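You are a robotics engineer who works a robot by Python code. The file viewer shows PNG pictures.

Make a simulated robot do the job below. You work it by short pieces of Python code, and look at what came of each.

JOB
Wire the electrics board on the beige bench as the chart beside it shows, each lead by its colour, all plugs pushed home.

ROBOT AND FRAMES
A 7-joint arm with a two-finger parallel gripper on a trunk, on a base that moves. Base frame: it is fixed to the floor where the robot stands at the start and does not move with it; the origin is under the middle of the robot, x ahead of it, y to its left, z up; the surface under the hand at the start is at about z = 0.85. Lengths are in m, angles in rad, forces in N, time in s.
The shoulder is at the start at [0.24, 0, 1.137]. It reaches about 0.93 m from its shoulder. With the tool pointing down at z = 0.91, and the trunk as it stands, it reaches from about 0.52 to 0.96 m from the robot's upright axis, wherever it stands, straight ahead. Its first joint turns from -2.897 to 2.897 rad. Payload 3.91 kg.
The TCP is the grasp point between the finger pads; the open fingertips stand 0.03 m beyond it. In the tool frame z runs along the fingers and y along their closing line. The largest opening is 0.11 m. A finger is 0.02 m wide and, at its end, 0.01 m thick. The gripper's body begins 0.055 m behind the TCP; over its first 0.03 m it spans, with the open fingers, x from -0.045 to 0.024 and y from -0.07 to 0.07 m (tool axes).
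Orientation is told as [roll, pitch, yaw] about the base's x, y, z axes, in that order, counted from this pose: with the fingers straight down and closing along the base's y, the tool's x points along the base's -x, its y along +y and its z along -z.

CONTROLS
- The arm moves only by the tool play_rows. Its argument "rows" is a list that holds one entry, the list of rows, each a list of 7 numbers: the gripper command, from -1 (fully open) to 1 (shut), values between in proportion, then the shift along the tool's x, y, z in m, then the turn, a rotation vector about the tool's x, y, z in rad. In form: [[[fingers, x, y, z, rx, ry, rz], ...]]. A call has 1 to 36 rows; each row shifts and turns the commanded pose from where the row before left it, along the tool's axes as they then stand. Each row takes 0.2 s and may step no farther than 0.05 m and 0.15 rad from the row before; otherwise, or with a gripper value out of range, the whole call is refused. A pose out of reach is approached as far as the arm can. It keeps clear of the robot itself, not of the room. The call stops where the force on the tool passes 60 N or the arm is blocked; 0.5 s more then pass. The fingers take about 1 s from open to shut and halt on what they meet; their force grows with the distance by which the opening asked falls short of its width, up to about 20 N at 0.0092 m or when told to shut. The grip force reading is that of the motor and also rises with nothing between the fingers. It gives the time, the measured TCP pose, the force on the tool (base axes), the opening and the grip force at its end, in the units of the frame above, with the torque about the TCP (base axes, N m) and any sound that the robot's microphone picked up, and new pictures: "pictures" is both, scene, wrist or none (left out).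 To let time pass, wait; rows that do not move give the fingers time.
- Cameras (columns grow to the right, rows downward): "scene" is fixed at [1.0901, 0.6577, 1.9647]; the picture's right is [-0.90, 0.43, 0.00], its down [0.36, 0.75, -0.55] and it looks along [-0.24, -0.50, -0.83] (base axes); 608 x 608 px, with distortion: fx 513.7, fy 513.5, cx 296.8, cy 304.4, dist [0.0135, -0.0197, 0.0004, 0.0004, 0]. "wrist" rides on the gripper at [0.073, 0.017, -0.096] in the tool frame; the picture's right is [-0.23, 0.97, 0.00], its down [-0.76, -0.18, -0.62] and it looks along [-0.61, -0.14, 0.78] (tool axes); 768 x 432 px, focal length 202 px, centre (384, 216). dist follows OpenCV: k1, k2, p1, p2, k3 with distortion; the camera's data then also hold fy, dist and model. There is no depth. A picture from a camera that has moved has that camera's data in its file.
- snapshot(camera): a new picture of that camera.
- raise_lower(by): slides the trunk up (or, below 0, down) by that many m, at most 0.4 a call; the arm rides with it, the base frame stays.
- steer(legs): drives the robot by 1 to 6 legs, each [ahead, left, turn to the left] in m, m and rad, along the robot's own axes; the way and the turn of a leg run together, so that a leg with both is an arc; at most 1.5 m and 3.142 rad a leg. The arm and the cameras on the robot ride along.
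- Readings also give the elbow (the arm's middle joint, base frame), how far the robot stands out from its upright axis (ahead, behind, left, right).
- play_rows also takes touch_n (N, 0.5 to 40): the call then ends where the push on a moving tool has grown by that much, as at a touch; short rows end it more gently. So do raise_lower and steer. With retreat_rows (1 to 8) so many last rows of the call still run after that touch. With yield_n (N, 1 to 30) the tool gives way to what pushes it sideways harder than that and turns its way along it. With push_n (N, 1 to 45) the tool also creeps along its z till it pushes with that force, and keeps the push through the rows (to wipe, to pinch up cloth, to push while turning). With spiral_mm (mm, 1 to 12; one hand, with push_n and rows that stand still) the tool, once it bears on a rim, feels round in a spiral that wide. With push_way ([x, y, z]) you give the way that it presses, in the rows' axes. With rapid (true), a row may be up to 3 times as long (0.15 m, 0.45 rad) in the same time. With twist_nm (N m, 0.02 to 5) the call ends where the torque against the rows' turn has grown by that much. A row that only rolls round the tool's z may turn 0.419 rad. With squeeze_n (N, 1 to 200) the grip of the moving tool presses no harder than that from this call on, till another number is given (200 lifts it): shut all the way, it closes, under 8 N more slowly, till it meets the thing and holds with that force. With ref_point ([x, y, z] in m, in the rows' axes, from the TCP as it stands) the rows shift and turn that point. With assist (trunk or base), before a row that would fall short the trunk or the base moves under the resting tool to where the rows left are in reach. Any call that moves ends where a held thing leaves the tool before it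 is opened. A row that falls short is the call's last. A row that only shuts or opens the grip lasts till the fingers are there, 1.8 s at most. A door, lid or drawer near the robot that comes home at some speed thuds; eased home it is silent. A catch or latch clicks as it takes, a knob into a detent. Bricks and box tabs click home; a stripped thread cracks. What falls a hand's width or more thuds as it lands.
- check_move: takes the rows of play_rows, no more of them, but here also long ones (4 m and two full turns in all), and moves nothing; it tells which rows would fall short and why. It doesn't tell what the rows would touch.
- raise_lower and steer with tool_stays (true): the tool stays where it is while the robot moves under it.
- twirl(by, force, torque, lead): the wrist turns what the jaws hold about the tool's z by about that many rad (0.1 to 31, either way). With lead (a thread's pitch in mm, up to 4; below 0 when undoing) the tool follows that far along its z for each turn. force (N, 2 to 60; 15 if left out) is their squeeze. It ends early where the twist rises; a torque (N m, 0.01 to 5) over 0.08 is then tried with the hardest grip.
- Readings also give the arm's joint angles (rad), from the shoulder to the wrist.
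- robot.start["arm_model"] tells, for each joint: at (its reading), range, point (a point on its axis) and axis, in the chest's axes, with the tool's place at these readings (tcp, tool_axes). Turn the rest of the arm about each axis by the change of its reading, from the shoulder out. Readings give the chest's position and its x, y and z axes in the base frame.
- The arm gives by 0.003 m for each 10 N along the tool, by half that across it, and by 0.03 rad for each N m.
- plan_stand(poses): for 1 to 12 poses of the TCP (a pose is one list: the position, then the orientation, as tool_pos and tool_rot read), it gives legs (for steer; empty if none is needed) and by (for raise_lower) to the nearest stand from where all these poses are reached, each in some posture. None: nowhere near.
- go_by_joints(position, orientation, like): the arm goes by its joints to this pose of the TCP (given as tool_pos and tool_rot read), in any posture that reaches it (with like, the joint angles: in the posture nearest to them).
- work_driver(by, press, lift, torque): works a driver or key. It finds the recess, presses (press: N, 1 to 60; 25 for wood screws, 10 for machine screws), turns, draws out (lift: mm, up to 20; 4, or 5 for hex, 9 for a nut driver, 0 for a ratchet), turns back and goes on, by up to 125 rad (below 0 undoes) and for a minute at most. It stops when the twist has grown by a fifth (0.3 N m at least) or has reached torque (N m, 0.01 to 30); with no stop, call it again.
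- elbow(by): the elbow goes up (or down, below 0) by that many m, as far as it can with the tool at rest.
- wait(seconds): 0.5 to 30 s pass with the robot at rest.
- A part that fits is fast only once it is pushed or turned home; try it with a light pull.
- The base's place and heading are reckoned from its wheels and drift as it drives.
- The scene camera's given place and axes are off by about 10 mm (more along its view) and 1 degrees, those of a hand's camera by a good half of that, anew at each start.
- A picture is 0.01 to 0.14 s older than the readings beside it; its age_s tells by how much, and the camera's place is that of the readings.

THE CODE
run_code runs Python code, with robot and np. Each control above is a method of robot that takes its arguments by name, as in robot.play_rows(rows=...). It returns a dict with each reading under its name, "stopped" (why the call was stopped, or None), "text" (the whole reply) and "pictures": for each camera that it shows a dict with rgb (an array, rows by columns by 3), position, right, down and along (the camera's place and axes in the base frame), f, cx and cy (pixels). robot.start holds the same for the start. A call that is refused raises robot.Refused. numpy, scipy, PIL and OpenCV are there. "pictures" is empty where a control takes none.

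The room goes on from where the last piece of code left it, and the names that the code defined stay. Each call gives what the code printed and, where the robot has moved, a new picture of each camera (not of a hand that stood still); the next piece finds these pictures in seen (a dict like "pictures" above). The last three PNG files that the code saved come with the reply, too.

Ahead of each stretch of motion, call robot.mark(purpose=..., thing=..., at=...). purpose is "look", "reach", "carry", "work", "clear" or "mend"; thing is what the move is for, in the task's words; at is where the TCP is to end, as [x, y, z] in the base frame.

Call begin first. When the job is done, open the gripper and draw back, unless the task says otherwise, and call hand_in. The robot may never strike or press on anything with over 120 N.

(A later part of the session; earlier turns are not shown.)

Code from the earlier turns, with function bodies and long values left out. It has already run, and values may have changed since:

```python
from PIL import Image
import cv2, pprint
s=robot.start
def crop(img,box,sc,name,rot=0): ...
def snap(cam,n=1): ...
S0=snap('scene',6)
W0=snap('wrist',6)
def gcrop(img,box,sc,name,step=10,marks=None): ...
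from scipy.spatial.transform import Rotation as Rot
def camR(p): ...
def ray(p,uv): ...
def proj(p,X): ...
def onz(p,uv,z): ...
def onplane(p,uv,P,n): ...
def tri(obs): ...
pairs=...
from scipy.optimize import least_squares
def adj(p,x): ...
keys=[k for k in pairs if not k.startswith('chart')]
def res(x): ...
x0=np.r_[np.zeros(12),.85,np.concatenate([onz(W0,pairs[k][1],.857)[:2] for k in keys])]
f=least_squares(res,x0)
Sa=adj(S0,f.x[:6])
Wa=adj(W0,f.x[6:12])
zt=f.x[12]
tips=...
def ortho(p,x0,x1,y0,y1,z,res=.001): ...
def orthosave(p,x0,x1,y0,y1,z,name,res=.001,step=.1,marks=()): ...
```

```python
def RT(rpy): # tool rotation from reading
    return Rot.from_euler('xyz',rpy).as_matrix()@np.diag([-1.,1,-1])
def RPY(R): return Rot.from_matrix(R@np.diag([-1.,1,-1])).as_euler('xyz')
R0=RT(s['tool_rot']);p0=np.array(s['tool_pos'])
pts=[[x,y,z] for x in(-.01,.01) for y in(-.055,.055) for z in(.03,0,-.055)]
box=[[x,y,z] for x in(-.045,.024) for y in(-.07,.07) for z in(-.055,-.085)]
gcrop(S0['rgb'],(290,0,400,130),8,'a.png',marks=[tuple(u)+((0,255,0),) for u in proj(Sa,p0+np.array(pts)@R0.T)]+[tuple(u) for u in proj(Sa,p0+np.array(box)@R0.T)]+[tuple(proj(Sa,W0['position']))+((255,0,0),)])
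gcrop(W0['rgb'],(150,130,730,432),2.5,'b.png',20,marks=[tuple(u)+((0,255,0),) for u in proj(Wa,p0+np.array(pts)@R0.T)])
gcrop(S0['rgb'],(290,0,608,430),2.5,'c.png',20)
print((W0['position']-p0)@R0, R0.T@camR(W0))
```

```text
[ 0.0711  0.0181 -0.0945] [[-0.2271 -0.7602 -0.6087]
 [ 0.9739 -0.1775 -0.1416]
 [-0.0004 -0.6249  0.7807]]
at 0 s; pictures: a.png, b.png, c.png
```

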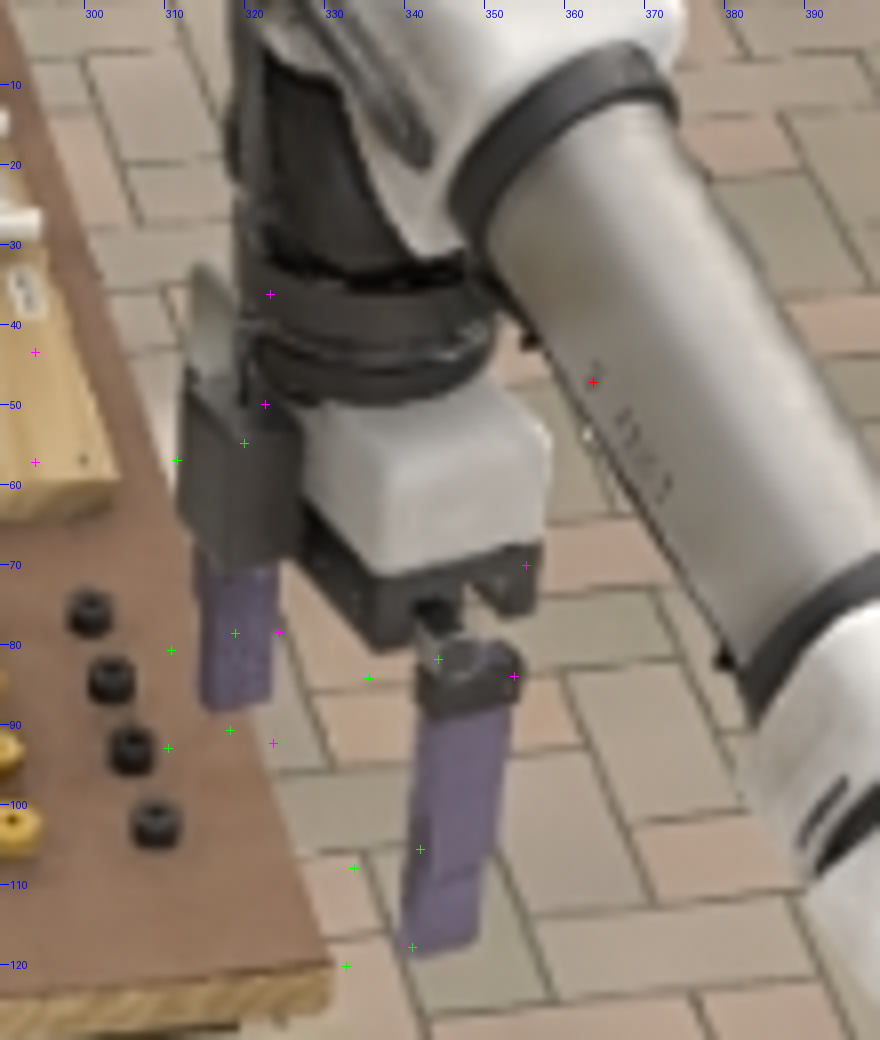

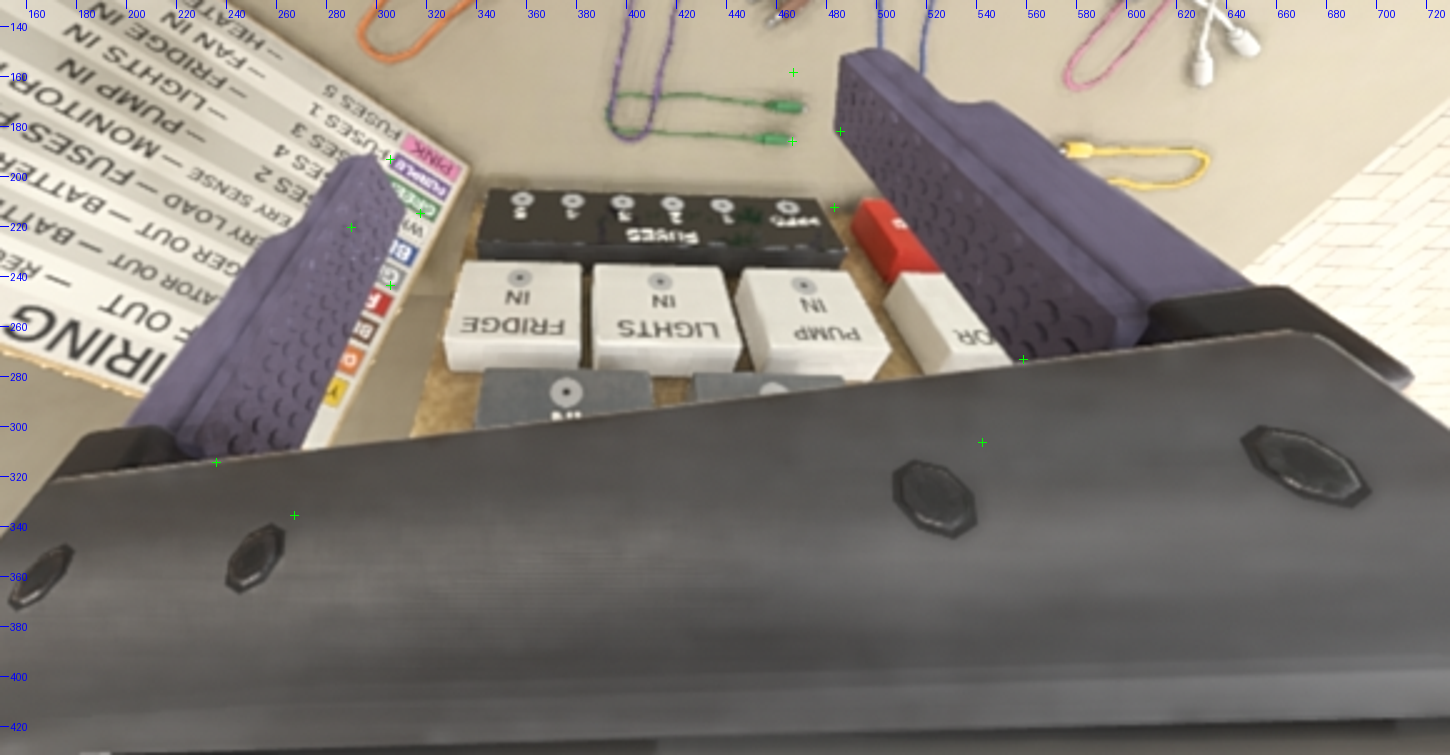

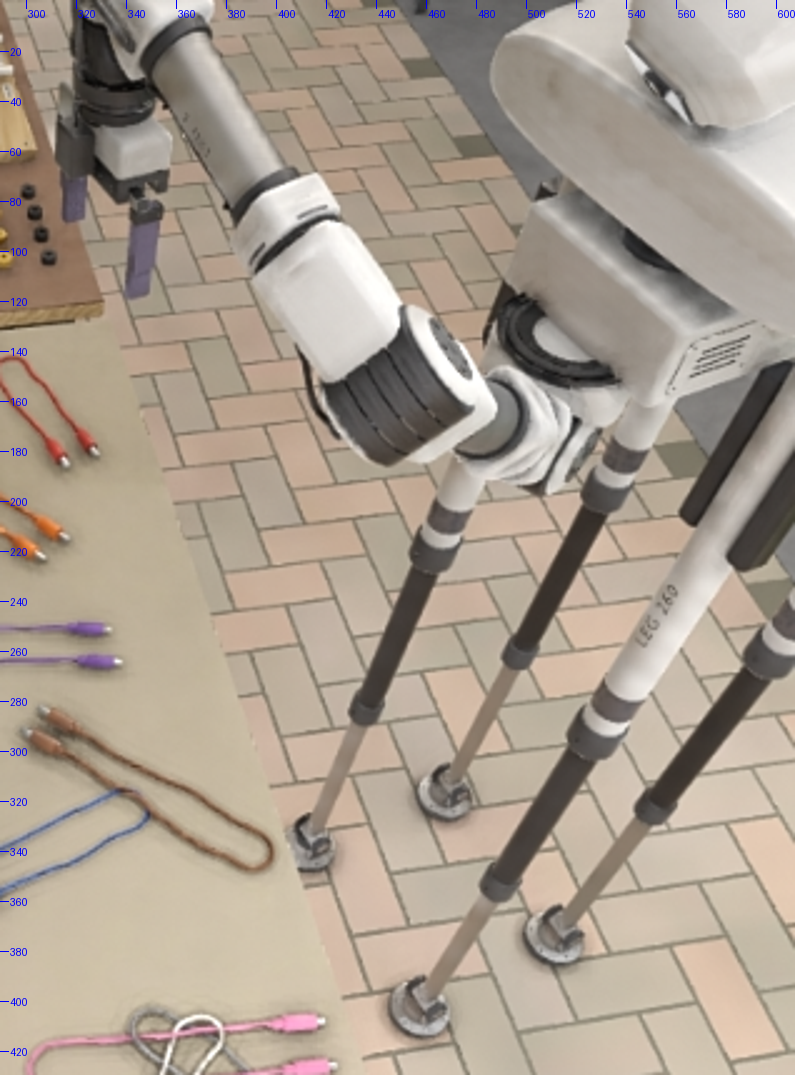

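```python
ang=np.radians(-15.5);U=np.array([np.cos(ang),np.sin(ang),0]);V=np.array([-np.sin(ang),np.cos(ang),0]);Z=np.array([0,0,1.])
def B(s_,v,z): return U*s_+V*v+Z*z
def toB(X): X=np.asarray(X);return np.stack([X@U,X@V,X@Z],-1)
sk0={'F5':(358.3,209),'F4':(378.5,209.8),'F3':(398.3,210.4),'F2':(418.3,211),'F1':(438.3,211.7),'FEED':(464.5,212.3),'FRIDGE':(357.3,240.5),'LIGHTS':(413.5,242),'PUMP':(471,243.5),'TOPR':(376,286.3),'TOPL':(459,288)}
for k,uv in sk0.items(): print(k,toB(onplane(Wa,uv,U*.926,U)))
print(toB(onplane(Sa,(178,420),U*.99,U)))
AM=s['arm_model'];q0=np.array(AM['at']);QR=np.array(AM['range']);AP=np.array(AM['point']);AX=np.array(AM['axis']);AX/=np.linalg.norm(AX,axis=1)[:,None]
def rotm(a,t):
    K=np.array([[0,-a[2],a[1]],[a[2],0,-a[0]],[-a[1],a[0],0]]);return np.eye(3)+np.sin(t)*K+(1-np.cos(t))*K@K
def fk(q,full=False):
    R=np.eye(3);t=np.zeros(3);P=[];A=[]
    for i in range(7):
        P.append(R@AP[i]+t);A.append(R@AX[i])
        Ri=rotm(AX[i],q[i]-q0[i]);ti=AP[i]-Ri@AP[i]
        t=R@ti+t;R=R@Ri
    p=R@np.array(AM['tcp'])+t;Rt=R@np.array(AM['tool_axes']).T
    return (p,Rt,np.array(P),np.array(A)) if full else (p,Rt)
def ik(p,R,q,iters=60,mid=.02):
    q=np.array(q,float)
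    for it in range(iters):
        pp,RR,P,A=fk(q,True)
        e=np.r_[p-pp,.3*Rot.from_matrix(R@RR.T).as_rotvec()]
        J=np.vstack([np.cross(A,pp-P).T,.3*A.T])
        act=np.ones(7)
        for _ in range(3):
            Ja=J*act;Ji=Ja.T@np.linalg.inv(Ja@Ja.T+1e-4*np.eye(6));dq=Ji@e
            if it<iters-15:
                c=(q-QR.mean(1))/(QR[:,1]-QR[:,0])*2
                dq+=(np.diag(act)-Ji@Ja)@(-mid*c**5*5)
            bad=((q+dq>QR[:,1])&(dq>0)|(q+dq<QR[:,0])&(dq<0))&(act>0)
            if not bad.any():break
            act[bad]=0
        m=np.abs(dq).max()
        if m>.3:dq*=.3/m
        q=np.clip(q+dq,QR[:,0],QR[:,1])
    pp,RR=fk(q);return q,np.linalg.norm(p-pp)+.3*Rot.from_matrix(R@RR.T).magnitude()
def Rg(yaw,pitch,roll=0):
    a=np.array([np.cos(yaw),np.sin(yaw),0]);z=a*np.sin(pitch)-Z*np.cos(pitch);x=-a*np.cos(pitch)-Z*np.sin(pitch)
    return rotm(a,roll)@np.array([x,np.cross(z,x),z]).T
def chest(bx,by,h,z): 
    Rc=rotm(Z,h);return np.array([bx,by,0])+Rc@[.139,0,0]+Z*z,Rc
rad=np.radians;deg=np.degrees
PL0={'redA':(.4645,-.431,91),'redB':(.507,-.431,91),'orA':(.5745,-.313,115),'orB':(.6146,-.298,115),'puA':(.6017,-.152,158),'puB':(.6137,-.105,158),'grA':(.8364,-.036,70),'grB':(.878,-.051,73),'brA':(.692,-.05,-62),'brB':(.719,-.03,-60),'piA':(.645,.355,162),'piB':(.659,.396,162),'gyA':(.676,.456,110),'gyB':(.716,.474,110),'whA':(.9,.4155,22),'whB':(.8745,.444,45),'yeA':(.9776,.313,-106),'blA':(.865,.07,0),'blB':(.862,.113,0)}
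def feas(p,R,base,n=10):
    c,Rc=chest(*base);rng=np.random.default_rng(0);out=[]
    for i in range(n):
        q,e=ik(Rc.T@(p-c),Rc.T@R,q0 if i==0 else rng.uniform(QR[:,0],QR[:,1])*[.4,1,1,1,1,1,1])
        if e<1e-3:
            P=fk(q,True)[2]@Rc.T+c
            if P[3,2]>1.0: out.append((np.min(np.minimum(q-QR[:,0],QR[:,1]-q)),q,P[3]))
    return sorted(out,key=lambda a:-a[0])
for k,(x,y,w) in PL0.items():
    R=Rg(rad(w),rad(30));p=np.array([x,y,.862])-R[:,2]*.028
    o=feas(p,R,(0,0,0,1.136),6)
    print(k,toB([x,y,0])[:2],len(o),(round(o[0][0],2),o[0][1].round(2),o[0][2].round(2)) if o else None)
```

```text
F5 [ 0.926  -0.1222  0.9087]
F4 [ 0.926  -0.0606  0.9096]
F3 [ 0.926  -0.0001  0.9096]
F2 [0.926  0.0614 0.9096]
F1 [0.926  0.1229 0.9101]
FEED [0.926  0.2044 0.9091]
FRIDGE [ 0.926  -0.1112  1.0425]
LIGHTS [0.926  0.0316 1.0424]
PUMP [0.926  0.1794 1.0422]
TOPR [ 0.926  -0.0596  1.1709]
TOPL [0.926  0.1109 1.1706]
[0.99   0.6247 1.2581]
redA [ 0.5628 -0.2912] 1 (np.float64(0.27), array([ 0.53,  1.71,  1.94,  1.39,  1.2 ,  1.74, -0.29]), array([ 0.53, -0.21,  1.17]))
redB [ 0.6037 -0.2798] 1 (np.float64(0.25), array([ 0.51,  1.71,  1.95,  1.31,  1.23,  1.76, -0.19]), array([ 0.54, -0.2 ,  1.17]))
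orA [ 0.6373 -0.1481] 2 (np.float64(0.34), array([ 1.58,  1.55, -1.73,  1.51, -1.13,  1.67,  1.05]), array([ 0.27, -0.36,  1.12]))
orB [ 0.6719 -0.1229] 2 (np.float64(0.33), array([ 1.47,  1.52, -1.7 ,  1.43, -1.14,  1.68,  1.09]), array([ 0.31, -0.35,  1.11]))
puA [0.6204 0.0143] 1 (np.float64(0.4), array([-0.44,  1.7 ,  1.86,  1.75,  1.1 ,  1.61, -0.84]), array([0.58, 0.12, 1.17]))
puB [0.6194 0.0628] 1 (np.float64(0.38), array([-0.54,  1.71,  1.87,  1.77,  1.12,  1.62, -0.76]), array([0.56, 0.16, 1.18]))
grA [0.8156 0.1888] 1 (np.float64(0.42), array([-0.44,  1.69,  1.9 ,  1.47,  1.82,  1.59,  0.87]), array([0.58, 0.12, 1.17]))
grB [0.8597 0.1855] 1 (np.float64(0.41), array([-0.32,  1.65,  1.89,  1.22,  1.81,  1.6 ,  0.95]), array([0.59, 0.08, 1.15]))
brA [0.6802 0.1367] 0 None
brB [0.7009 0.1632] 0 None
piA [0.5267 0.5145] 2 (np.float64(0.34), array([ 0.11,  1.31, -1.43,  1.32, -1.33,  1.66,  1.55]), array([ 0.59, -0.  ,  1.05]))
piB [0.5292 0.5577] 2 (np.float64(0.32), array([-0.04,  1.32, -1.38,  1.13, -1.35,  1.68,  1.5 ]), array([0.59, 0.05, 1.05]))
gyA [0.5296 0.6201] 1 (np.float64(0.49), array([-1.3 ,  1.67,  1.88,  1.41,  1.89,  1.52,  1.07]), array([0.37, 0.34, 1.16]))
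gyB [0.5633 0.6481] 1 (np.float64(0.5), array([-1.18,  1.63,  1.87,  1.19,  1.89,  1.51,  1.17]), array([0.41, 0.32, 1.15]))
whA [0.7562 0.6409] 3 (np.float64(0.71), array([-1.08,  1.46,  1.59,  0.97, -1.32, -0.99, -0.33]), array([0.44, 0.3 , 1.09]))
whB [0.724  0.6616] 1 (np.float64(0.64), array([-1.08,  1.52,  1.71,  1.01,  1.92,  1.05,  2.3 ]), array([0.44, 0.3 , 1.11]))
yeA [0.8584 0.5629] 0 None
blA [0.8148 0.2986] 2 (np.float64(0.77), array([-1.02,  1.39,  1.61,  1.74, -1.03, -1.18, -0.8 ]), array([0.46, 0.28, 1.07]))
blB [0.8005 0.3392] 2 (np.float64(0.77), array([-1.09,  1.39,  1.6 ,  1.72, -1.06, -1.15, -0.7 ]), array([0.43, 0.3 , 1.07]))
at 0 s; pictures: none, as the robot has not moved
```

```python
def tcp_for(g,R,dz=.028): return np.asarray(g)-R[:,2]*dz
tests={}
for k,(x,y,w) in PL0.items():
    if k[-1]=='A':
        R=Rg(rad(w),rad(30));tests[k]=(tcp_for([x,y,.862],R),R)
for v in(-.12,.2,.55):
    for z in(.909,1.171):
        R=Rg(ang,rad(30));tests['s%.2f_%.2f'%(v,z)]=(tcp_for(B(.908,v,z),R),R)
for (s_,v,w) in[(.62,0,180),(.62,.45,180),(.65,.2,0),(.58,0,0)]:
    R=Rg(ang+rad(w),rad(30));tests['p%.2f_%.2f_%d'%(s_,v,w)]=(tcp_for(B(s_,v,.862),R),R)
seeds={'L':[-.4,1.65,1.9,1.5,1.7,1.4,1],'Lf':[-.4,1.65,1.9,1.5,-1.4,-1.4,0],'Rf':[.6,1.65,-1.9,1.5,1.4,-1.4,0]}
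def branch(p,R,base,sd):
    c,Rc=chest(*base);best=None
    for q7 in(0,2,-2):
        q=np.array(sd,float);q[6]=q7
        q,e=ik(Rc.T@(p-c),Rc.T@R,q,40)
        if e<1e-3 and np.sign(q[5])==np.sign(sd[5]) and np.sign(q[2])==np.sign(sd[2]):
            m=np.min(np.minimum(q-QR[:,0],QR[:,1]-q))
            if best is None or m>best[0]+.05:best=(m,q)
    return best
b=B(.09,.23,0);base=(b[0],b[1],ang,1.136)
for k,(p,R) in tests.items():
    print(k.ljust(16),end='')
    for n,sd in seeds.items():
        o=branch(p,R,base,sd);print(n,('%.2f q4 %.2f q5 %5.2f q6 %5.2f q7 %5.2f'%(o[0],*o[1][3:]) if o else 'none').ljust(42),end='')
    print()
```

```text
redA            L 0.14 q4 0.80 q5  1.21 q6  1.87 q7 -0.29   Lf 0.08 q4 0.80 q5 -1.80 q6 -1.93 q7  2.84   Rf 0.11 q4 0.80 q5  1.88 q6 -1.89 q7 -2.60   
orA             L 0.28 q4 1.34 q5  1.11 q6  1.73 q7 -0.67   Lf 0.19 q4 1.34 q5 -1.91 q6 -1.82 q7  2.43   Rf 0.19 q4 1.34 q5  1.92 q6 -1.81 q7 -2.47   
puA             L 0.51 q4 1.91 q5  1.11 q6  1.50 q7 -1.30   Lf 0.41 q4 1.91 q5 -1.96 q6 -1.60 q7  1.80   Rf 0.25 q4 1.91 q5  1.85 q6 -1.75 q7 -2.58   
grA             L 0.35 q4 1.78 q5  1.65 q6  1.66 q7  0.41   Lf 0.27 q4 1.78 q5 -1.44 q6 -1.72 q7 -2.73   Rf 0.72 q4 1.78 q5  1.80 q6 -1.29 q7 -0.99   
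brA             L none                                      Lf 0.03 q4 2.54 q5 -1.03 q6 -1.16 q7 -0.51   Rf none                                      
piA             L 0.32 q4 2.08 q5  1.36 q6  1.62 q7 -0.26   Lf 0.13 q4 2.08 q5 -1.75 q6 -1.67 q7  2.87   Rf 0.49 q4 2.08 q5  1.87 q6 -1.47 q7 -1.37   
gyA             L 0.32 q4 2.15 q5  1.85 q6  1.54 q7  0.60   Lf 0.37 q4 2.15 q5 -1.23 q6 -1.64 q7 -2.51   Rf 0.42 q4 2.15 q5  1.48 q6 -1.17 q7 -0.34   
whA             L 0.50 q4 1.88 q5  2.01 q6  0.97 q7  2.13   Lf 0.66 q4 1.88 q5 -1.05 q6 -1.11 q7 -0.93   Rf 0.69 q4 1.88 q5  0.95 q6 -1.28 q7  1.16   
yeA             L 0.38 q4 0.72 q5  1.03 q6  1.63 q7 -1.20   Lf 0.31 q4 0.72 q5 -1.92 q6 -1.70 q7  1.91   Rf 0.16 q4 0.72 q5  1.51 q6 -1.85 q7  2.62   
blA             L 0.34 q4 2.22 q5  2.18 q6  1.16 q7  1.62   Lf 0.34 q4 2.22 q5 -0.90 q6 -1.33 q7 -1.39   Rf 0.34 q4 2.22 q5  0.94 q6 -1.22 q7  1.04   
s-0.12_0.91     L 0.45 q4 1.47 q5  1.94 q6  1.30 q7  1.64   Lf 0.59 q4 1.47 q5 -1.06 q6 -1.42 q7 -1.44   Rf 0.69 q4 1.47 q5  1.42 q6 -1.08 q7  0.10   
s-0.12_1.17     L 0.21 q4 1.24 q5  1.74 q6  1.64 q7  1.94   Lf 0.25 q4 1.24 q5 -1.34 q6 -1.68 q7 -1.20   Rf 0.38 q4 1.24 q5  1.65 q6 -1.46 q7  0.03   
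s0.20_0.91      L 0.49 q4 1.94 q5  2.01 q6  1.17 q7  1.96   Lf 0.61 q4 1.94 q5 -1.07 q6 -1.28 q7 -1.12   Rf 0.62 q4 1.94 q5  1.09 q6 -1.24 q7  0.99   
s0.20_1.17      L 0.27 q4 1.73 q5  1.61 q6  1.54 q7  2.22   Lf 0.31 q4 1.73 q5 -1.50 q6 -1.58 q7 -0.92   Rf 0.33 q4 1.73 q5  1.52 q6 -1.55 q7  0.81   
s0.55_0.91      L 0.07 q4 1.55 q5  1.57 q6  0.89 q7  2.93   Lf 0.67 q4 1.55 q5 -1.39 q6 -1.07 q7 -0.19   Rf 0.59 q4 1.55 q5  1.05 q6 -1.42 q7  1.44   
s0.55_1.17      L none                                      Lf 0.42 q4 1.33 q5 -1.58 q6 -1.51 q7 -0.11   Rf 0.25 q4 1.33 q5  1.36 q6 -1.68 q7  1.20   
p0.62_0.00_180  L 0.55 q4 1.91 q5  1.11 q6  1.46 q7 -1.40   Lf 0.44 q4 1.91 q5 -1.95 q6 -1.57 q7  1.69   Rf 0.25 q4 1.91 q5  1.81 q6 -1.76 q7 -2.69   
p0.62_0.45_180  L 0.34 q4 1.93 q5  1.26 q6  1.67 q7 -0.45   Lf 0.25 q4 1.93 q5 -1.81 q6 -1.76 q7  2.67   Rf 0.44 q4 1.93 q5  1.95 q6 -1.57 q7 -1.70   
p0.65_0.20_0    L none                                      Lf none                                      Rf none                                      
p0.58_0.00_0    L none                                      Lf none                                      Rf none
at 0 s; pictures: none, as the robot has not moved
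```

```python
LOG=[];VIEWS={}
def st(r):
    global cur
    cur=r;LOG.append({k:v for k,v in r.items() if k!='pictures'})
    print('t',r['t'],'stop',r['stopped'],'| tcpB',toB(r['tool_pos']),'F',r['contact_force'],'gap',r['finger_gap'],r['gripper_force'],'| q',r['joint angles'],'elbowB',toB(r['elbow']).round(2))
    return r
def view(name,n=4,cam='wrist'):
    p=snap(cam,n);p['rd']={k:v for k,v in cur.items() if k!='pictures'};VIEWS[name]=p;return p
cur=s;W0['rd']={k:v for k,v in s.items() if k!='pictures'};VIEWS['w0']=W0
b=B(.05,.18,0);th=ang-.001
al=rotm(Z,-th/2)@(b-[.0023,.001,0])
robot.mark(purpose='reach',thing='electrics board',at=list(b+rotm(Z,ang)@[.592,-.22,1.313]))
r=st(robot.steer(legs=[[float(al[0]),float(al[1]),float(th)]]));print(r['text'])
w=view('w1')
```

```text
t 2.1 stop None | tcpB [ 0.6408 -0.0418  1.3124] F [0.1, 0.0, 0.0] gap 0.1101 0.1 | q [-0.421, 2.145, 1.063, 1.546, 0.941, 2.005, 1.717] elbowB [0.57 0.27 1.35]
t: 2.1
tool_pos: [0.6063, -0.2115, 1.3124]
tool_rot: [0.001, -0.001, -0.274]
contact_force: [0.1, 0.0, 0.0]
torque: [0.01, 0.0, 0.0]
finger_gap: 0.1101
gripper_force: 0.1
joint angles: [-0.421, 2.145, 1.063, 1.546, 0.941, 2.005, 1.717]
elbow: [0.6194, 0.1108, 1.3474]
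trunk travel left (down, up): [-0.652, 0.031]
robot x, y, heading: [0.0917, 0.1594, -0.271]
stands out: [0.639, 0.34, 0.34, 0.34]
chest position: [0.2282, 0.1231, 1.1366]
chest axes: [[0.9627, -0.2706, 0.0003], [0.2706, 0.9627, 0.0005], [-0.0004, -0.0004, 1.0]]
at 2 s; pictures: scene, wrist
```

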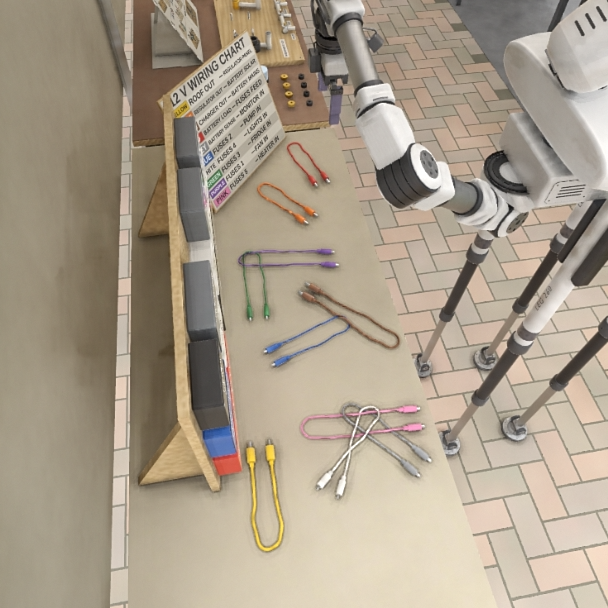

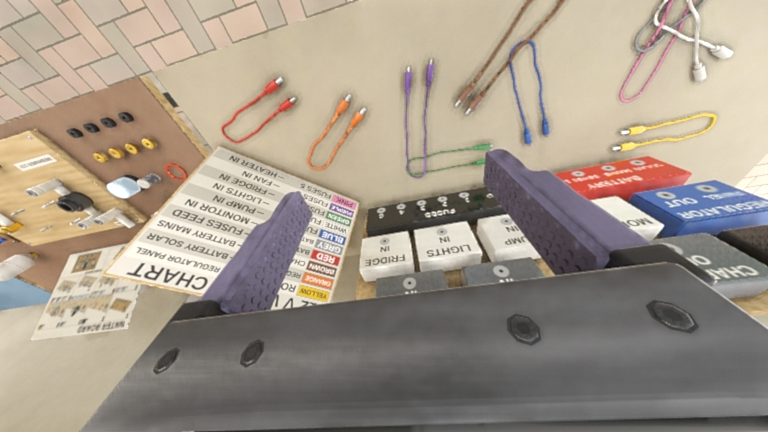

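```python
S1=snap('scene',4)
gcrop(S1['rgb'],(295,0,400,130),7,'a.png')
gcrop(w['rgb'],(500,100,768,310),5,'b.png')
def chestnow(r=None):
    r=r or cur;h=r['robot x, y, heading'][2];return np.array(r['chest position']),rotm(Z,h)
def fkw(q,r=None):
    c,Rc=chestnow(r);p,R,P,A=fk(np.array(q),True);return Rc@p+c,Rc@R,P@Rc.T+c
def ikw(p,R,q,iters=60,**k):
    c,Rc=chestnow();return ik(Rc.T@(p-c),Rc.T@R,q,iters,**k)
qn=np.array(cur['joint angles'])
for pitch,pos in[(50,(.70,.2,1.17)),(55,(.70,.2,1.2)),(55,(.70,.15,1.25))]:
  Rl=Rg(ang,rad(pitch));pl=B(*pos)
  for n,sd in seeds.items():
    q,e=ikw(pl,Rl,sd);print(pitch,n,q.round(2),round(e,4),toB(fkw(q)[2][3]).round(2),'wrist',toB(fkw(q)[2][5]).round(2))
    if e<1e-3:
        T=np.array([np.r_[toB(fkw(qn+(q-qn)*t)[0]),toB(fkw(qn+(q-qn)*t)[2][3])] for t in np.linspace(0,1,7)])
        print(T.round(2).T)
```

```text
50 L [-0.94  2.03  1.18  1.5   1.39  1.59  2.47] 0.3102 [0.5  0.42 1.31] wrist [0.76 0.22 1.46]
50 Lf [-0.7   1.68  0.79  1.5  -1.29 -2.   -0.65] 0.3101 [0.57 0.39 1.2 ] wrist [0.76 0.22 1.46]
50 Rf [ 0.6   1.75 -0.88  1.5   1.3  -2.    0.79] 0.3101 [0.59 0.   1.22] wrist [0.76 0.22 1.46]
55 L [-0.97  2.07  1.12  1.5   1.39  1.57  2.47] 0.3104 [0.49 0.42 1.32] wrist [0.74 0.22 1.49]
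55 Lf [-0.7   1.72  0.73  1.5  -1.26 -2.   -0.64] 0.3103 [0.57 0.39 1.22] wrist [0.74 0.22 1.49]
55 Rf [ 0.6   1.79 -0.82  1.5   1.26 -2.    0.78] 0.3103 [0.59 0.01 1.24] wrist [0.74 0.22 1.49]
55 L [-0.84  2.16  1.06  1.5   1.45  1.68  2.3 ] 0.272 [0.5  0.37 1.35] wrist [0.7  0.13 1.53]
55 Lf [-0.62  1.9   0.8   1.5  -1.34 -2.01 -0.83] 0.2719 [0.57 0.35 1.28] wrist [0.7  0.13 1.53]
55 Rf [ 0.75  1.81 -0.68  1.5   1.34 -2.01  0.65] 0.2719 [ 0.55 -0.04  1.25] wrist [0.7  0.13 1.53]
at 2 s; pictures: a.png, b.png
```

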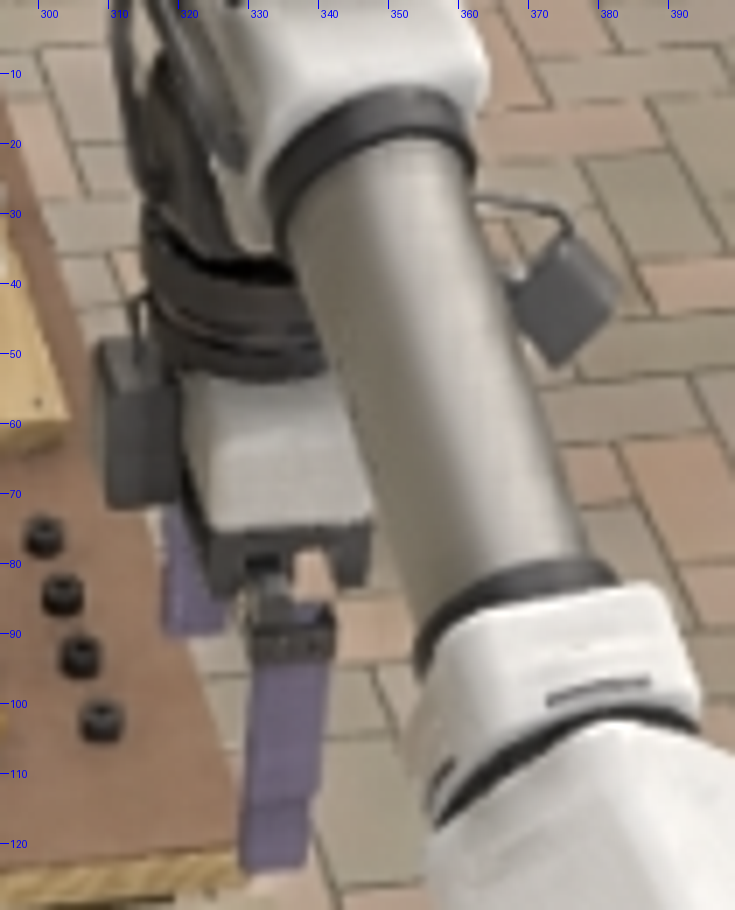

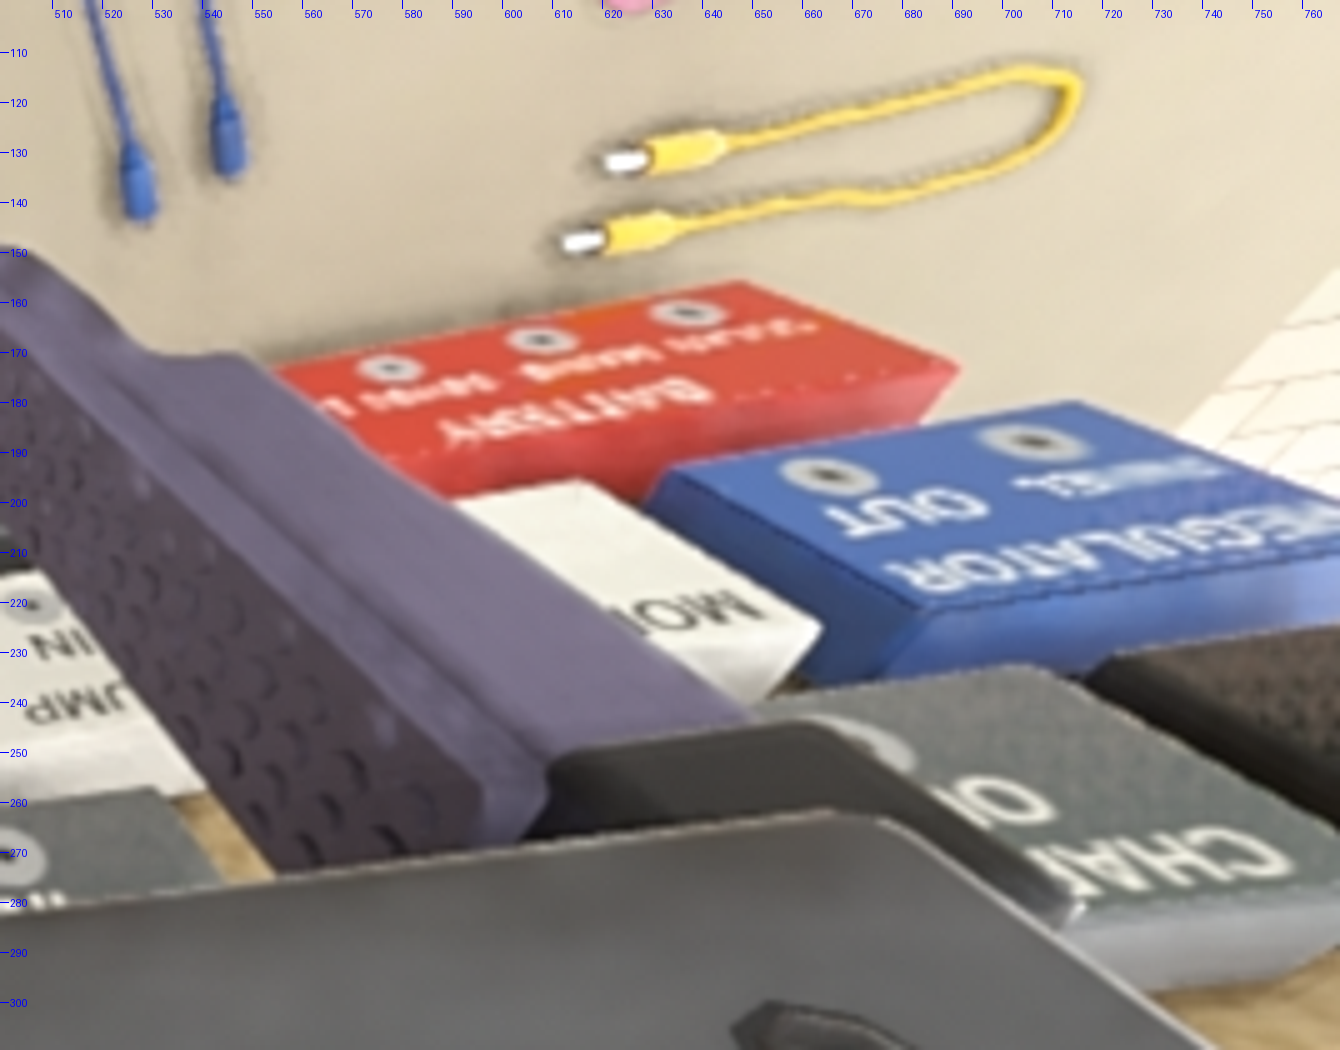

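```python
def ik(p,R,q,iters=60,mid=.02):
    q=np.array(q,float)
    for it in range(iters):
        pp,RR,P,A=fk(q,True)
        e=np.r_[p-pp,.3*Rot.from_matrix(R@RR.T).as_rotvec()]
        if mid==0 and np.linalg.norm(e)<1e-5:break
        J=np.vstack([np.cross(A,pp-P).T,.3*A.T])
        act=np.ones(7)
        for _ in range(3):
            Ja=J*act;Ji=Ja.T@np.linalg.inv(Ja@Ja.T+1e-4*np.eye(6));dq=Ji@e
            if it<iters-10 and mid:
                c=(q-QR.mean(1))/(QR[:,1]-QR[:,0])*2
                dq+=(np.diag(act)-Ji@Ja)@(-mid*c**5*5)
            m=np.abs(dq).max()
            if m>.2:dq*=.2/m
            bad=((q>=QR[:,1]-1e-6)&(dq>0)|(q<=QR[:,0]+1e-6)&(dq<0))&(act>0)
            if not bad.any():break
            act[bad]=0
        q=np.clip(q+dq,QR[:,0],QR[:,1])
    pp,RR=fk(q);return q,np.linalg.norm(p-pp)+.3*Rot.from_matrix(R@RR.T).magnitude()
for pitch,pos in[(45,(.70,.2,1.2)),(45,(.72,.1,1.2))]:
  Rl=Rg(ang,rad(pitch));pl=B(*pos)
  for n,sd in seeds.items():
    q,e=ikw(pl,Rl,sd);print(pitch,n,q.round(2),round(e,4),toB(fkw(q)[2][3]).round(2),'wrist',toB(fkw(q)[2][5]).round(2))
    if e<1e-3:
        T=np.array([np.r_[toB(fkw(qn+(q-qn)*t)[0]),toB(fkw(qn+(q-qn)*t)[2][3])] for t in np.linspace(0,1,7)])
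        print(T.round(2).T)
b=B(.05,.18,0);base=(b[0],b[1],ang,1.136)
for k,(p,R) in tests.items():
    print(k.ljust(16),end='')
    for n,sd in seeds.items():
        o=branch(p,R,base,sd);print(n,('%.2f q4 %.2f q5 %5.2f q6 %5.2f q7 %5.2f'%(o[0],*o[1][3:]) if o else 'none').ljust(42),end='')
    print()
```

```text
45 L [-1.34  1.81  0.95  2.36  1.66  1.47  2.01] 0.0 [0.4  0.51 1.24] wrist [0.56 0.2  1.34]
[[ 0.64  0.67  0.7   0.71  0.71  0.71  0.7 ]
 [-0.04  0.    0.04  0.09  0.13  0.17  0.2 ]
 [ 1.31  1.28  1.26  1.24  1.22  1.21  1.2 ]
 [ 0.57  0.56  0.54  0.52  0.48  0.44  0.4 ]
 [ 0.27  0.32  0.37  0.41  0.45  0.48  0.51]
 [ 1.35  1.33  1.31  1.3   1.28  1.26  1.24]]
45 Lf [-1.31  1.78  0.94  2.36 -1.46 -1.51 -1.12] 0.0 [0.4  0.51 1.23] wrist [0.56 0.2  1.34]
[[ 0.64  0.59  0.58  0.64  0.74  0.77  0.7 ]
 [-0.04 -0.11 -0.14 -0.11 -0.02  0.09  0.2 ]
 [ 1.31  1.33  1.41  1.47  1.45  1.34  1.2 ]
 [ 0.57  0.56  0.54  0.52  0.49  0.45  0.4 ]
 [ 0.27  0.32  0.36  0.41  0.45  0.48  0.51]
 [ 1.35  1.33  1.31  1.29  1.27  1.25  1.23]]
45 Rf [ 1.19  1.82 -0.95  2.36  1.44 -1.55  1.24] 0.0 [ 0.44 -0.13  1.25] wrist [0.56 0.2  1.34]
[[ 0.64  0.46  0.24  0.19  0.38  0.63  0.7 ]
 [-0.04 -0.2  -0.14  0.14  0.38  0.39  0.2 ]
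 [ 1.31  1.43  1.61  1.72  1.65  1.44  1.2 ]
 [ 0.57  0.59  0.59  0.58  0.55  0.51  0.44]
 [ 0.27  0.2   0.13  0.06 -0.01 -0.07 -0.13]
 [ 1.35  1.34  1.33  1.31  1.3   1.27  1.25]]
45 L [-0.99  1.89  1.04  2.28  1.75  1.58  1.79] 0.0 [0.5  0.44 1.27] wrist [0.58 0.1  1.34]
[[ 0.64  0.67  0.69  0.7   0.72  0.72  0.72]
 [-0.04 -0.02  0.01  0.03  0.06  0.08  0.1 ]
 [ 1.31  1.28  1.26  1.24  1.22  1.21  1.2 ]
 [ 0.57  0.56  0.56  0.55  0.53  0.52  0.5 ]
 [ 0.27  0.3   0.33  0.36  0.39  0.42  0.44]
 [ 1.35  1.33  1.32  1.31  1.3   1.28  1.27]]
45 Lf [-0.98  1.87  1.03  2.28 -1.38 -1.62 -1.35] 0.0 [0.5  0.44 1.26] wrist [0.58 0.1  1.34]
[[ 0.64  0.58  0.56  0.62  0.72  0.77  0.72]
 [-0.04 -0.13 -0.18 -0.17 -0.11 -0.02  0.1 ]
 [ 1.31  1.33  1.41  1.47  1.45  1.33  1.2 ]
 [ 0.57  0.57  0.56  0.55  0.54  0.52  0.5 ]
 [ 0.27  0.3   0.33  0.36  0.39  0.42  0.44]
 [ 1.35  1.33  1.32  1.3   1.29  1.27  1.26]]
45 Rf [ 1.42  1.72 -0.97  2.28  1.46 -1.44  0.93] 0.0 [ 0.37 -0.17  1.21] wrist [0.58 0.1  1.34]
[[ 0.64  0.46  0.25  0.23  0.44  0.68  0.72]
 [-0.04 -0.21 -0.14  0.12  0.33  0.29  0.1 ]
 [ 1.31  1.43  1.61  1.73  1.68  1.46  1.2 ]
 [ 0.57  0.59  0.59  0.57  0.53  0.46  0.37]
 [ 0.27  0.19  0.11  0.02 -0.06 -0.12 -0.17]
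 [ 1.35  1.33  1.32  1.3   1.27  1.24  1.21]]
redA            L 0.18 q4 1.02 q5  1.20 q6  1.83 q7 -0.31   Lf 0.11 q4 1.02 q5 -1.82 q6 -1.90 q7  2.81   Rf 0.18 q4 1.02 q5  1.94 q6 -1.83 q7 -2.41   
orA             L 0.27 q4 1.39 q5  1.14 q6  1.74 q7 -0.59   Lf 0.18 q4 1.39 q5 -1.89 q6 -1.83 q7  2.52   Rf 0.23 q4 1.39 q5  1.95 q6 -1.78 q7 -2.35   
puA             L 0.45 q4 1.86 q5  1.11 q6  1.56 q7 -1.15   Lf 0.36 q4 1.86 q5 -1.96 q6 -1.64 q7  1.95   Rf 0.26 q4 1.86 q5  1.89 q6 -1.75 q7 -2.47   
grA             L 0.37 q4 1.68 q5  1.71 q6  1.64 q7  0.56   Lf 0.25 q4 1.68 q5 -1.33 q6 -1.75 q7 -2.56   Rf 0.72 q4 1.68 q5  1.76 q6 -1.29 q7 -0.93   
brA             L 0.15 q4 2.41 q5  1.94 q6  0.56 q7  2.58   Lf 0.15 q4 2.41 q5 -1.19 q6 -1.04 q7 -0.30   Rf 0.15 q4 2.41 q5  0.98 q6 -1.68 q7  2.20   
piA             L 0.33 q4 1.85 q5  1.38 q6  1.68 q7 -0.13   Lf 0.00 q4 1.85 q5 -1.70 q6 -1.76 q7  3.00   Rf 0.51 q4 1.85 q5  1.91 q6 -1.50 q7 -1.45   
gyA             L 0.37 q4 1.93 q5  1.85 q6  1.54 q7  0.73   Lf 0.39 q4 1.93 q5 -1.24 q6 -1.62 q7 -2.38   Rf 0.64 q4 1.93 q5  1.55 q6 -1.17 q7 -0.45   
whA             L 0.53 q4 1.63 q5  1.91 q6  0.93 q7  2.29   Lf 0.69 q4 1.63 q5 -1.11 q6 -1.09 q7 -0.77   Rf 0.73 q4 1.63 q5  0.98 q6 -1.24 q7  1.05   
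yeA             L none                                      Lf none                                      Rf none                                      
blA             L 0.45 q4 2.07 q5  2.12 q6  1.08 q7  1.80   Lf 0.50 q4 2.07 q5 -0.94 q6 -1.27 q7 -1.20   Rf 0.50 q4 2.07 q5  0.95 q6 -1.24 q7  1.06   
s-0.12_0.91     L 0.47 q4 1.45 q5  1.94 q6  1.25 q7  1.75   Lf 0.61 q4 1.45 q5 -1.05 q6 -1.38 q7 -1.33   Rf 0.70 q4 1.45 q5  1.35 q6 -1.10 q7  0.20   
s-0.12_1.17     L 0.21 q4 1.22 q5  1.73 q6  1.59 q7  2.04   Lf 0.27 q4 1.22 q5 -1.33 q6 -1.65 q7 -1.09   Rf 0.39 q4 1.22 q5  1.58 q6 -1.47 q7  0.11   
s0.20_0.91      L 0.51 q4 1.80 q5  1.96 q6  1.10 q7  2.15   Lf 0.65 q4 1.80 q5 -1.10 q6 -1.23 q7 -0.93   Rf 0.64 q4 1.80 q5  1.08 q6 -1.26 q7  1.01   
s0.20_1.17      L 0.28 q4 1.58 q5  1.60 q6  1.49 q7  2.38   Lf 0.34 q4 1.58 q5 -1.47 q6 -1.55 q7 -0.75   Rf 0.33 q4 1.58 q5  1.46 q6 -1.57 q7  0.83   
s0.55_0.91      L 0.02 q4 1.25 q5  2.19 q6  1.45 q7 -2.98   Lf 0.70 q4 1.25 q5 -1.45 q6 -1.09 q7  0.01   Rf 0.62 q4 1.25 q5  1.05 q6 -1.38 q7  1.32   
s0.55_1.17      L 0.00 q4 0.99 q5  1.16 q6  1.28 q7 -3.00   Lf 0.37 q4 0.99 q5 -1.61 q6 -1.47 q7  0.09   Rf 0.27 q4 0.99 q5  1.28 q6 -1.64 q7  1.06   
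p0.62_0.00_180  L 0.48 q4 1.86 q5  1.11 q6  1.52 q7 -1.26   Lf 0.39 q4 1.86 q5 -1.96 q6 -1.61 q7  1.84   Rf 0.25 q4 1.86 q5  1.85 q6 -1.76 q7 -2.59   
p0.62_0.45_180  L 0.30 q4 1.70 q5  1.27 q6  1.70 q7 -0.29   Lf 0.17 q4 1.70 q5 -1.79 q6 -1.79 q7  2.83   Rf 0.40 q4 1.70 q5  1.95 q6 -1.61 q7 -1.75   
p0.65_0.20_0    L none                                      Lf none                                      Rf none                                      
p0.58_0.00_0    L none                                      Lf none                                      Rf none
at 2 s; pictures: none, as the robot has not moved
```

```python
def pose(r=None):
    r=r or cur;return np.array(r['tool_pos']),RT(r['tool_rot'])
def G(gap): return float(np.clip(1-2*gap/.11,-1,1))
def Rb(yaw,pitch,roll=0): return Rg(ang+rad(yaw),rad(pitch),rad(roll))   # bench yaw, degrees
def mkrows(poses,g,start=None):
    p,R=start or CMD;rows=[]
    for i,(pn,Rn) in enumerate(poses):
        gi=g[i] if hasattr(g,'__len__') else g
        rows.append([float(gi)]+[float(x) for x in R.T@(pn-p)]+[float(x) for x in Rot.from_matrix(R.T@Rn).as_rotvec()]);p,R=pn,Rn
    return rows
def path(wps,dl=.04,da=.13,smooth=.03,ease=True):
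    # wps: rows of [s,v,z,yaw,pitch,roll] of the fingertip point; returns TCP poses
    W=np.array(wps,float);D=[W[0]]
    cost=lambda a,b:max(np.linalg.norm(b[:3]-a[:3])/dl,np.linalg.norm(b[3:]-a[3:])/deg(da))
    for a,b in zip(W[:-1],W[1:]):
        n=max(1,int(np.ceil(cost(a,b)*10)));D+=[a+(b-a)*k/n for k in range(1,n+1)]
    D=np.array(D);k=min(int(smooth/dl*10),len(D)//2-1)
    if k>0:
        E=np.vstack([2*D[0]-D[k:0:-1],D,2*D[-1]-D[-2:-k-2:-1]]);ker=np.hanning(2*k+3)[1:-1];ker/=ker.sum()
        D=np.array([np.convolve(E[:,j],ker,'valid') for j in range(6)]).T
    PS=[w2p(d) for d in D]
    c=np.r_[0,np.cumsum([max(np.linalg.norm(b[0]-a[0])/dl,Rot.from_matrix(a[1].T@b[1]).magnitude()/da,1e-9) for a,b in zip(PS[:-1],PS[1:])])]
    n=max(1,int(np.ceil(c[-1])))
    if ease and n>=3:
        st_=np.r_[.5,np.ones(n-1),.5]
    else: st_=np.ones(n)
    T=np.cumsum(st_)/st_.sum()*c[-1]
    return [w2p(np.array([np.interp(t,c,D[:,j]) for j in range(6)])) for t in T]
TIP=.028
def w2p(w):
    R=Rb(*w[3:]);return B(*w[:3])-R[:,2]*TIP,R
def p2w(p,R,ref=None):
    g=toB(p+R[:,2]*TIP);ref=np.array(ref if ref is not None else [0,0,0,0,30,0],float)
    f=least_squares(lambda a:np.r_[deg(Rot.from_matrix(Rb(*a).T@R).as_rotvec())],ref[3:]);return np.r_[g,f.x]
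def simq(poses,q=None):
    q=np.array(cur['joint angles'] if q is None else q,float);out=[]
    for p,R in poses:
        q,e=ikw(p,R,q,14,mid=.01);out.append(np.r_[q,e*1000,toB(fkw(q)[2][3])])
    return np.array(out)
def camin(r,p): 
    P,R=pose(r);return (p['position']-P)@R
print(camin(s,W0),camin(cur,w),camin(cur,r['pictures']['wrist']))
CMD=pose();WP=p2w(*CMD,[0,0,0,0,0,0]);print(WP)
tgt=[.725,.12,1.15,18,48,0]
ps=path([WP,tgt]);rows=mkrows(ps,G(.032));print(len(rows));print(simq(ps)[[0,-1]].round(2))
print(robot.check_move(rows=[rows])['text'])
```

```text
Traceback (most recent call last):
  File "code12", line 43, in <module>
    print(camin(s,W0),camin(cur,w),camin(cur,r['pictures']['wrist']))
                                             ~~~~~~~~~~~~~^^^^^^^^^
KeyError: 'wrist'
at 2 s; pictures: none, as the robot has not moved
```

```python
print(camin(s,W0),camin(cur,w))
CMD=pose();WP=p2w(*CMD,[0,0,0,0,0,0]);print(WP)
def run(wps,g,dl=.04,da=.13,smooth=.03,ease=True,check=True,**kw):
    global CMD,WP
    ps=path([WP]+[list(x) for x in wps],dl,da,smooth,ease)
    gs=[g]*len(ps) if not callable(g) else [g(i,len(ps)) for i in range(len(ps))]
    if check:
        t=robot.check_move(rows=[mkrows(ps[:36],gs[:36])])
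        if 'short' in t['text'] and not t['text'].lower().startswith(('all','no ','every')): print('CHECK:',t['text']);return None
    for i in range(0,len(ps),36):
        r=st(robot.play_rows(rows=[mkrows(ps[i:i+36],gs[i:i+36])],**kw))
        if r['stopped']:
            CMD=pose();WP=p2w(*CMD,wps[-1]);print(r['text']);return r
        CMD=ps[i:i+36][-1]
    WP=np.array(wps[-1],float);P,R=pose()
    print('err mm',(toB(P-CMD[0])*1000).round(1),'mrad',(toB(Rot.from_matrix(R@CMD[1].T).as_rotvec())*1000).round(0))
    return r
tgt=[.725,.12,1.15,18,48,0]
ps=path([WP,tgt]);rows=mkrows(ps,G(.032));print(len(rows));print(simq(ps)[[0,-1]].round(2))
print(robot.check_move(rows=[rows]))
```

```text
[ 0.0711  0.0181 -0.0945] [ 0.0715  0.0179 -0.0943]
[ 0.6408 -0.0418  1.2844 -0.199   0.0573  0.0573]
8
[[-0.47  2.14  1.05  1.61  0.99  1.98  1.7   0.    0.56  0.28  1.34]
 [-0.96  2.01  1.16  2.36  1.8   1.71  1.39  0.    0.5   0.42  1.3 ]]
{'stopped': None, 'text': 'every row is in reach', 'every row is in reach': '', 'pictures': {}}
at 2 s; pictures: scene, wrist
```

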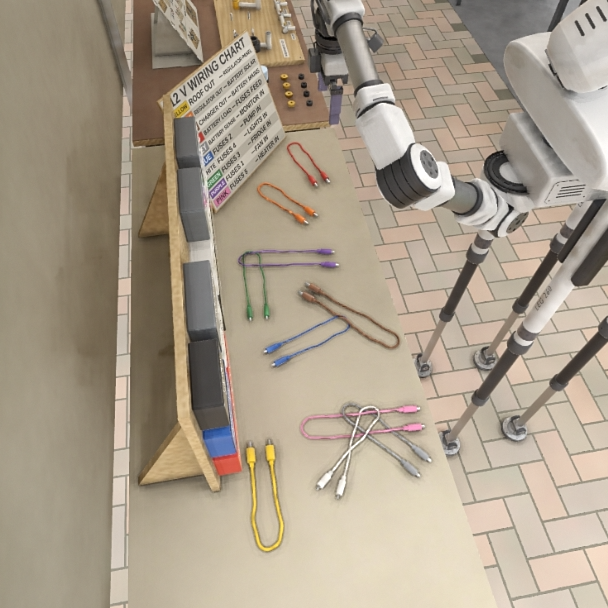

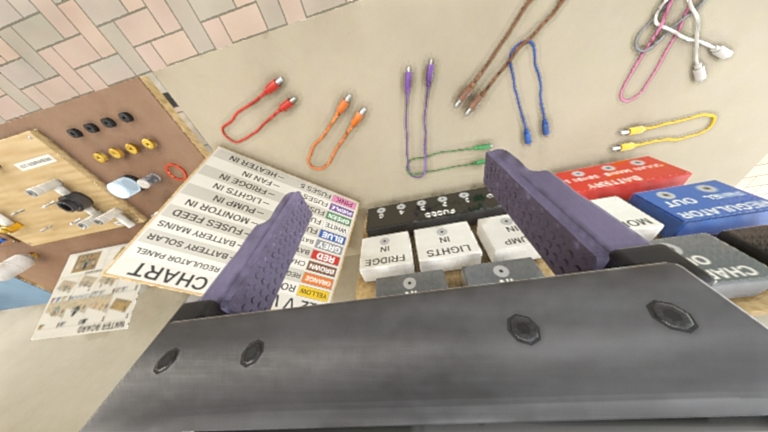

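```python
robot.mark(purpose='look',thing='electrics board',at=list(w2p(tgt)[0]))
r=run([tgt],G(.032))
w=view('w2');print(camin(cur,w))
def face(p,v0,v1,z0,z1,name,s_=.926,res=.0006,marks=()):
    from PIL import ImageDraw
    vs=np.arange(v1,v0,-res);zs=np.arange(z1,z0,-res);Zs,Vs=np.meshgrid(zs,vs,indexing='ij')
    P=U*s_+Vs.reshape(-1,1)*V+Zs.reshape(-1,1)*Z
    uv=proj(p,P).reshape(Vs.shape+(2,)).astype(np.float32)
    uv[(((P-p['position'])@camR(p))[:,2]<.01).reshape(Vs.shape)]=-10
    im=Image.fromarray(cv2.remap(p['rgb'],uv[...,0],uv[...,1],cv2.INTER_CUBIC));d=ImageDraw.Draw(im)
    for v in np.arange(np.ceil(v0/.05)*.05,v1,.05): X=(v1-v)/res;d.line([X,0,X,10],fill=(0,0,255));d.text((X+2,10),'%.2f'%v,fill=(0,0,255))
    for z in np.arange(np.ceil(z0/.05)*.05,z1,.05): Y=(z1-z)/res;d.line([0,Y,10,Y],fill=(0,0,255));d.text((12,Y-5),'%.2f'%z,fill=(0,0,255))
    for m in marks:
        X=(v1-m[0])/res;Y=(z1-m[1])/res;d.line([X-5,Y,X+5,Y],fill=(0,255,255));d.line([X,Y-5,X,Y+5],fill=(0,255,255))
    im.save(name)
face(w,-.22,.66,.8,1.3,'a.png')
```

```text
t 4.2 stop None | tcpB [0.7053 0.1158 1.1695] F [-0.3, -0.9, -0.9] gap 0.0318 0.1 | q [-0.951, 1.972, 1.143, 2.354, 1.812, 1.74, 1.405] elbowB [0.5  0.43 1.29]
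err mm [0.1 2.2 0.8] mrad [-4.  5. -1.]
[ 0.0737  0.0173 -0.095 ]
at 4 s; pictures: scene, wrist, a.png
```

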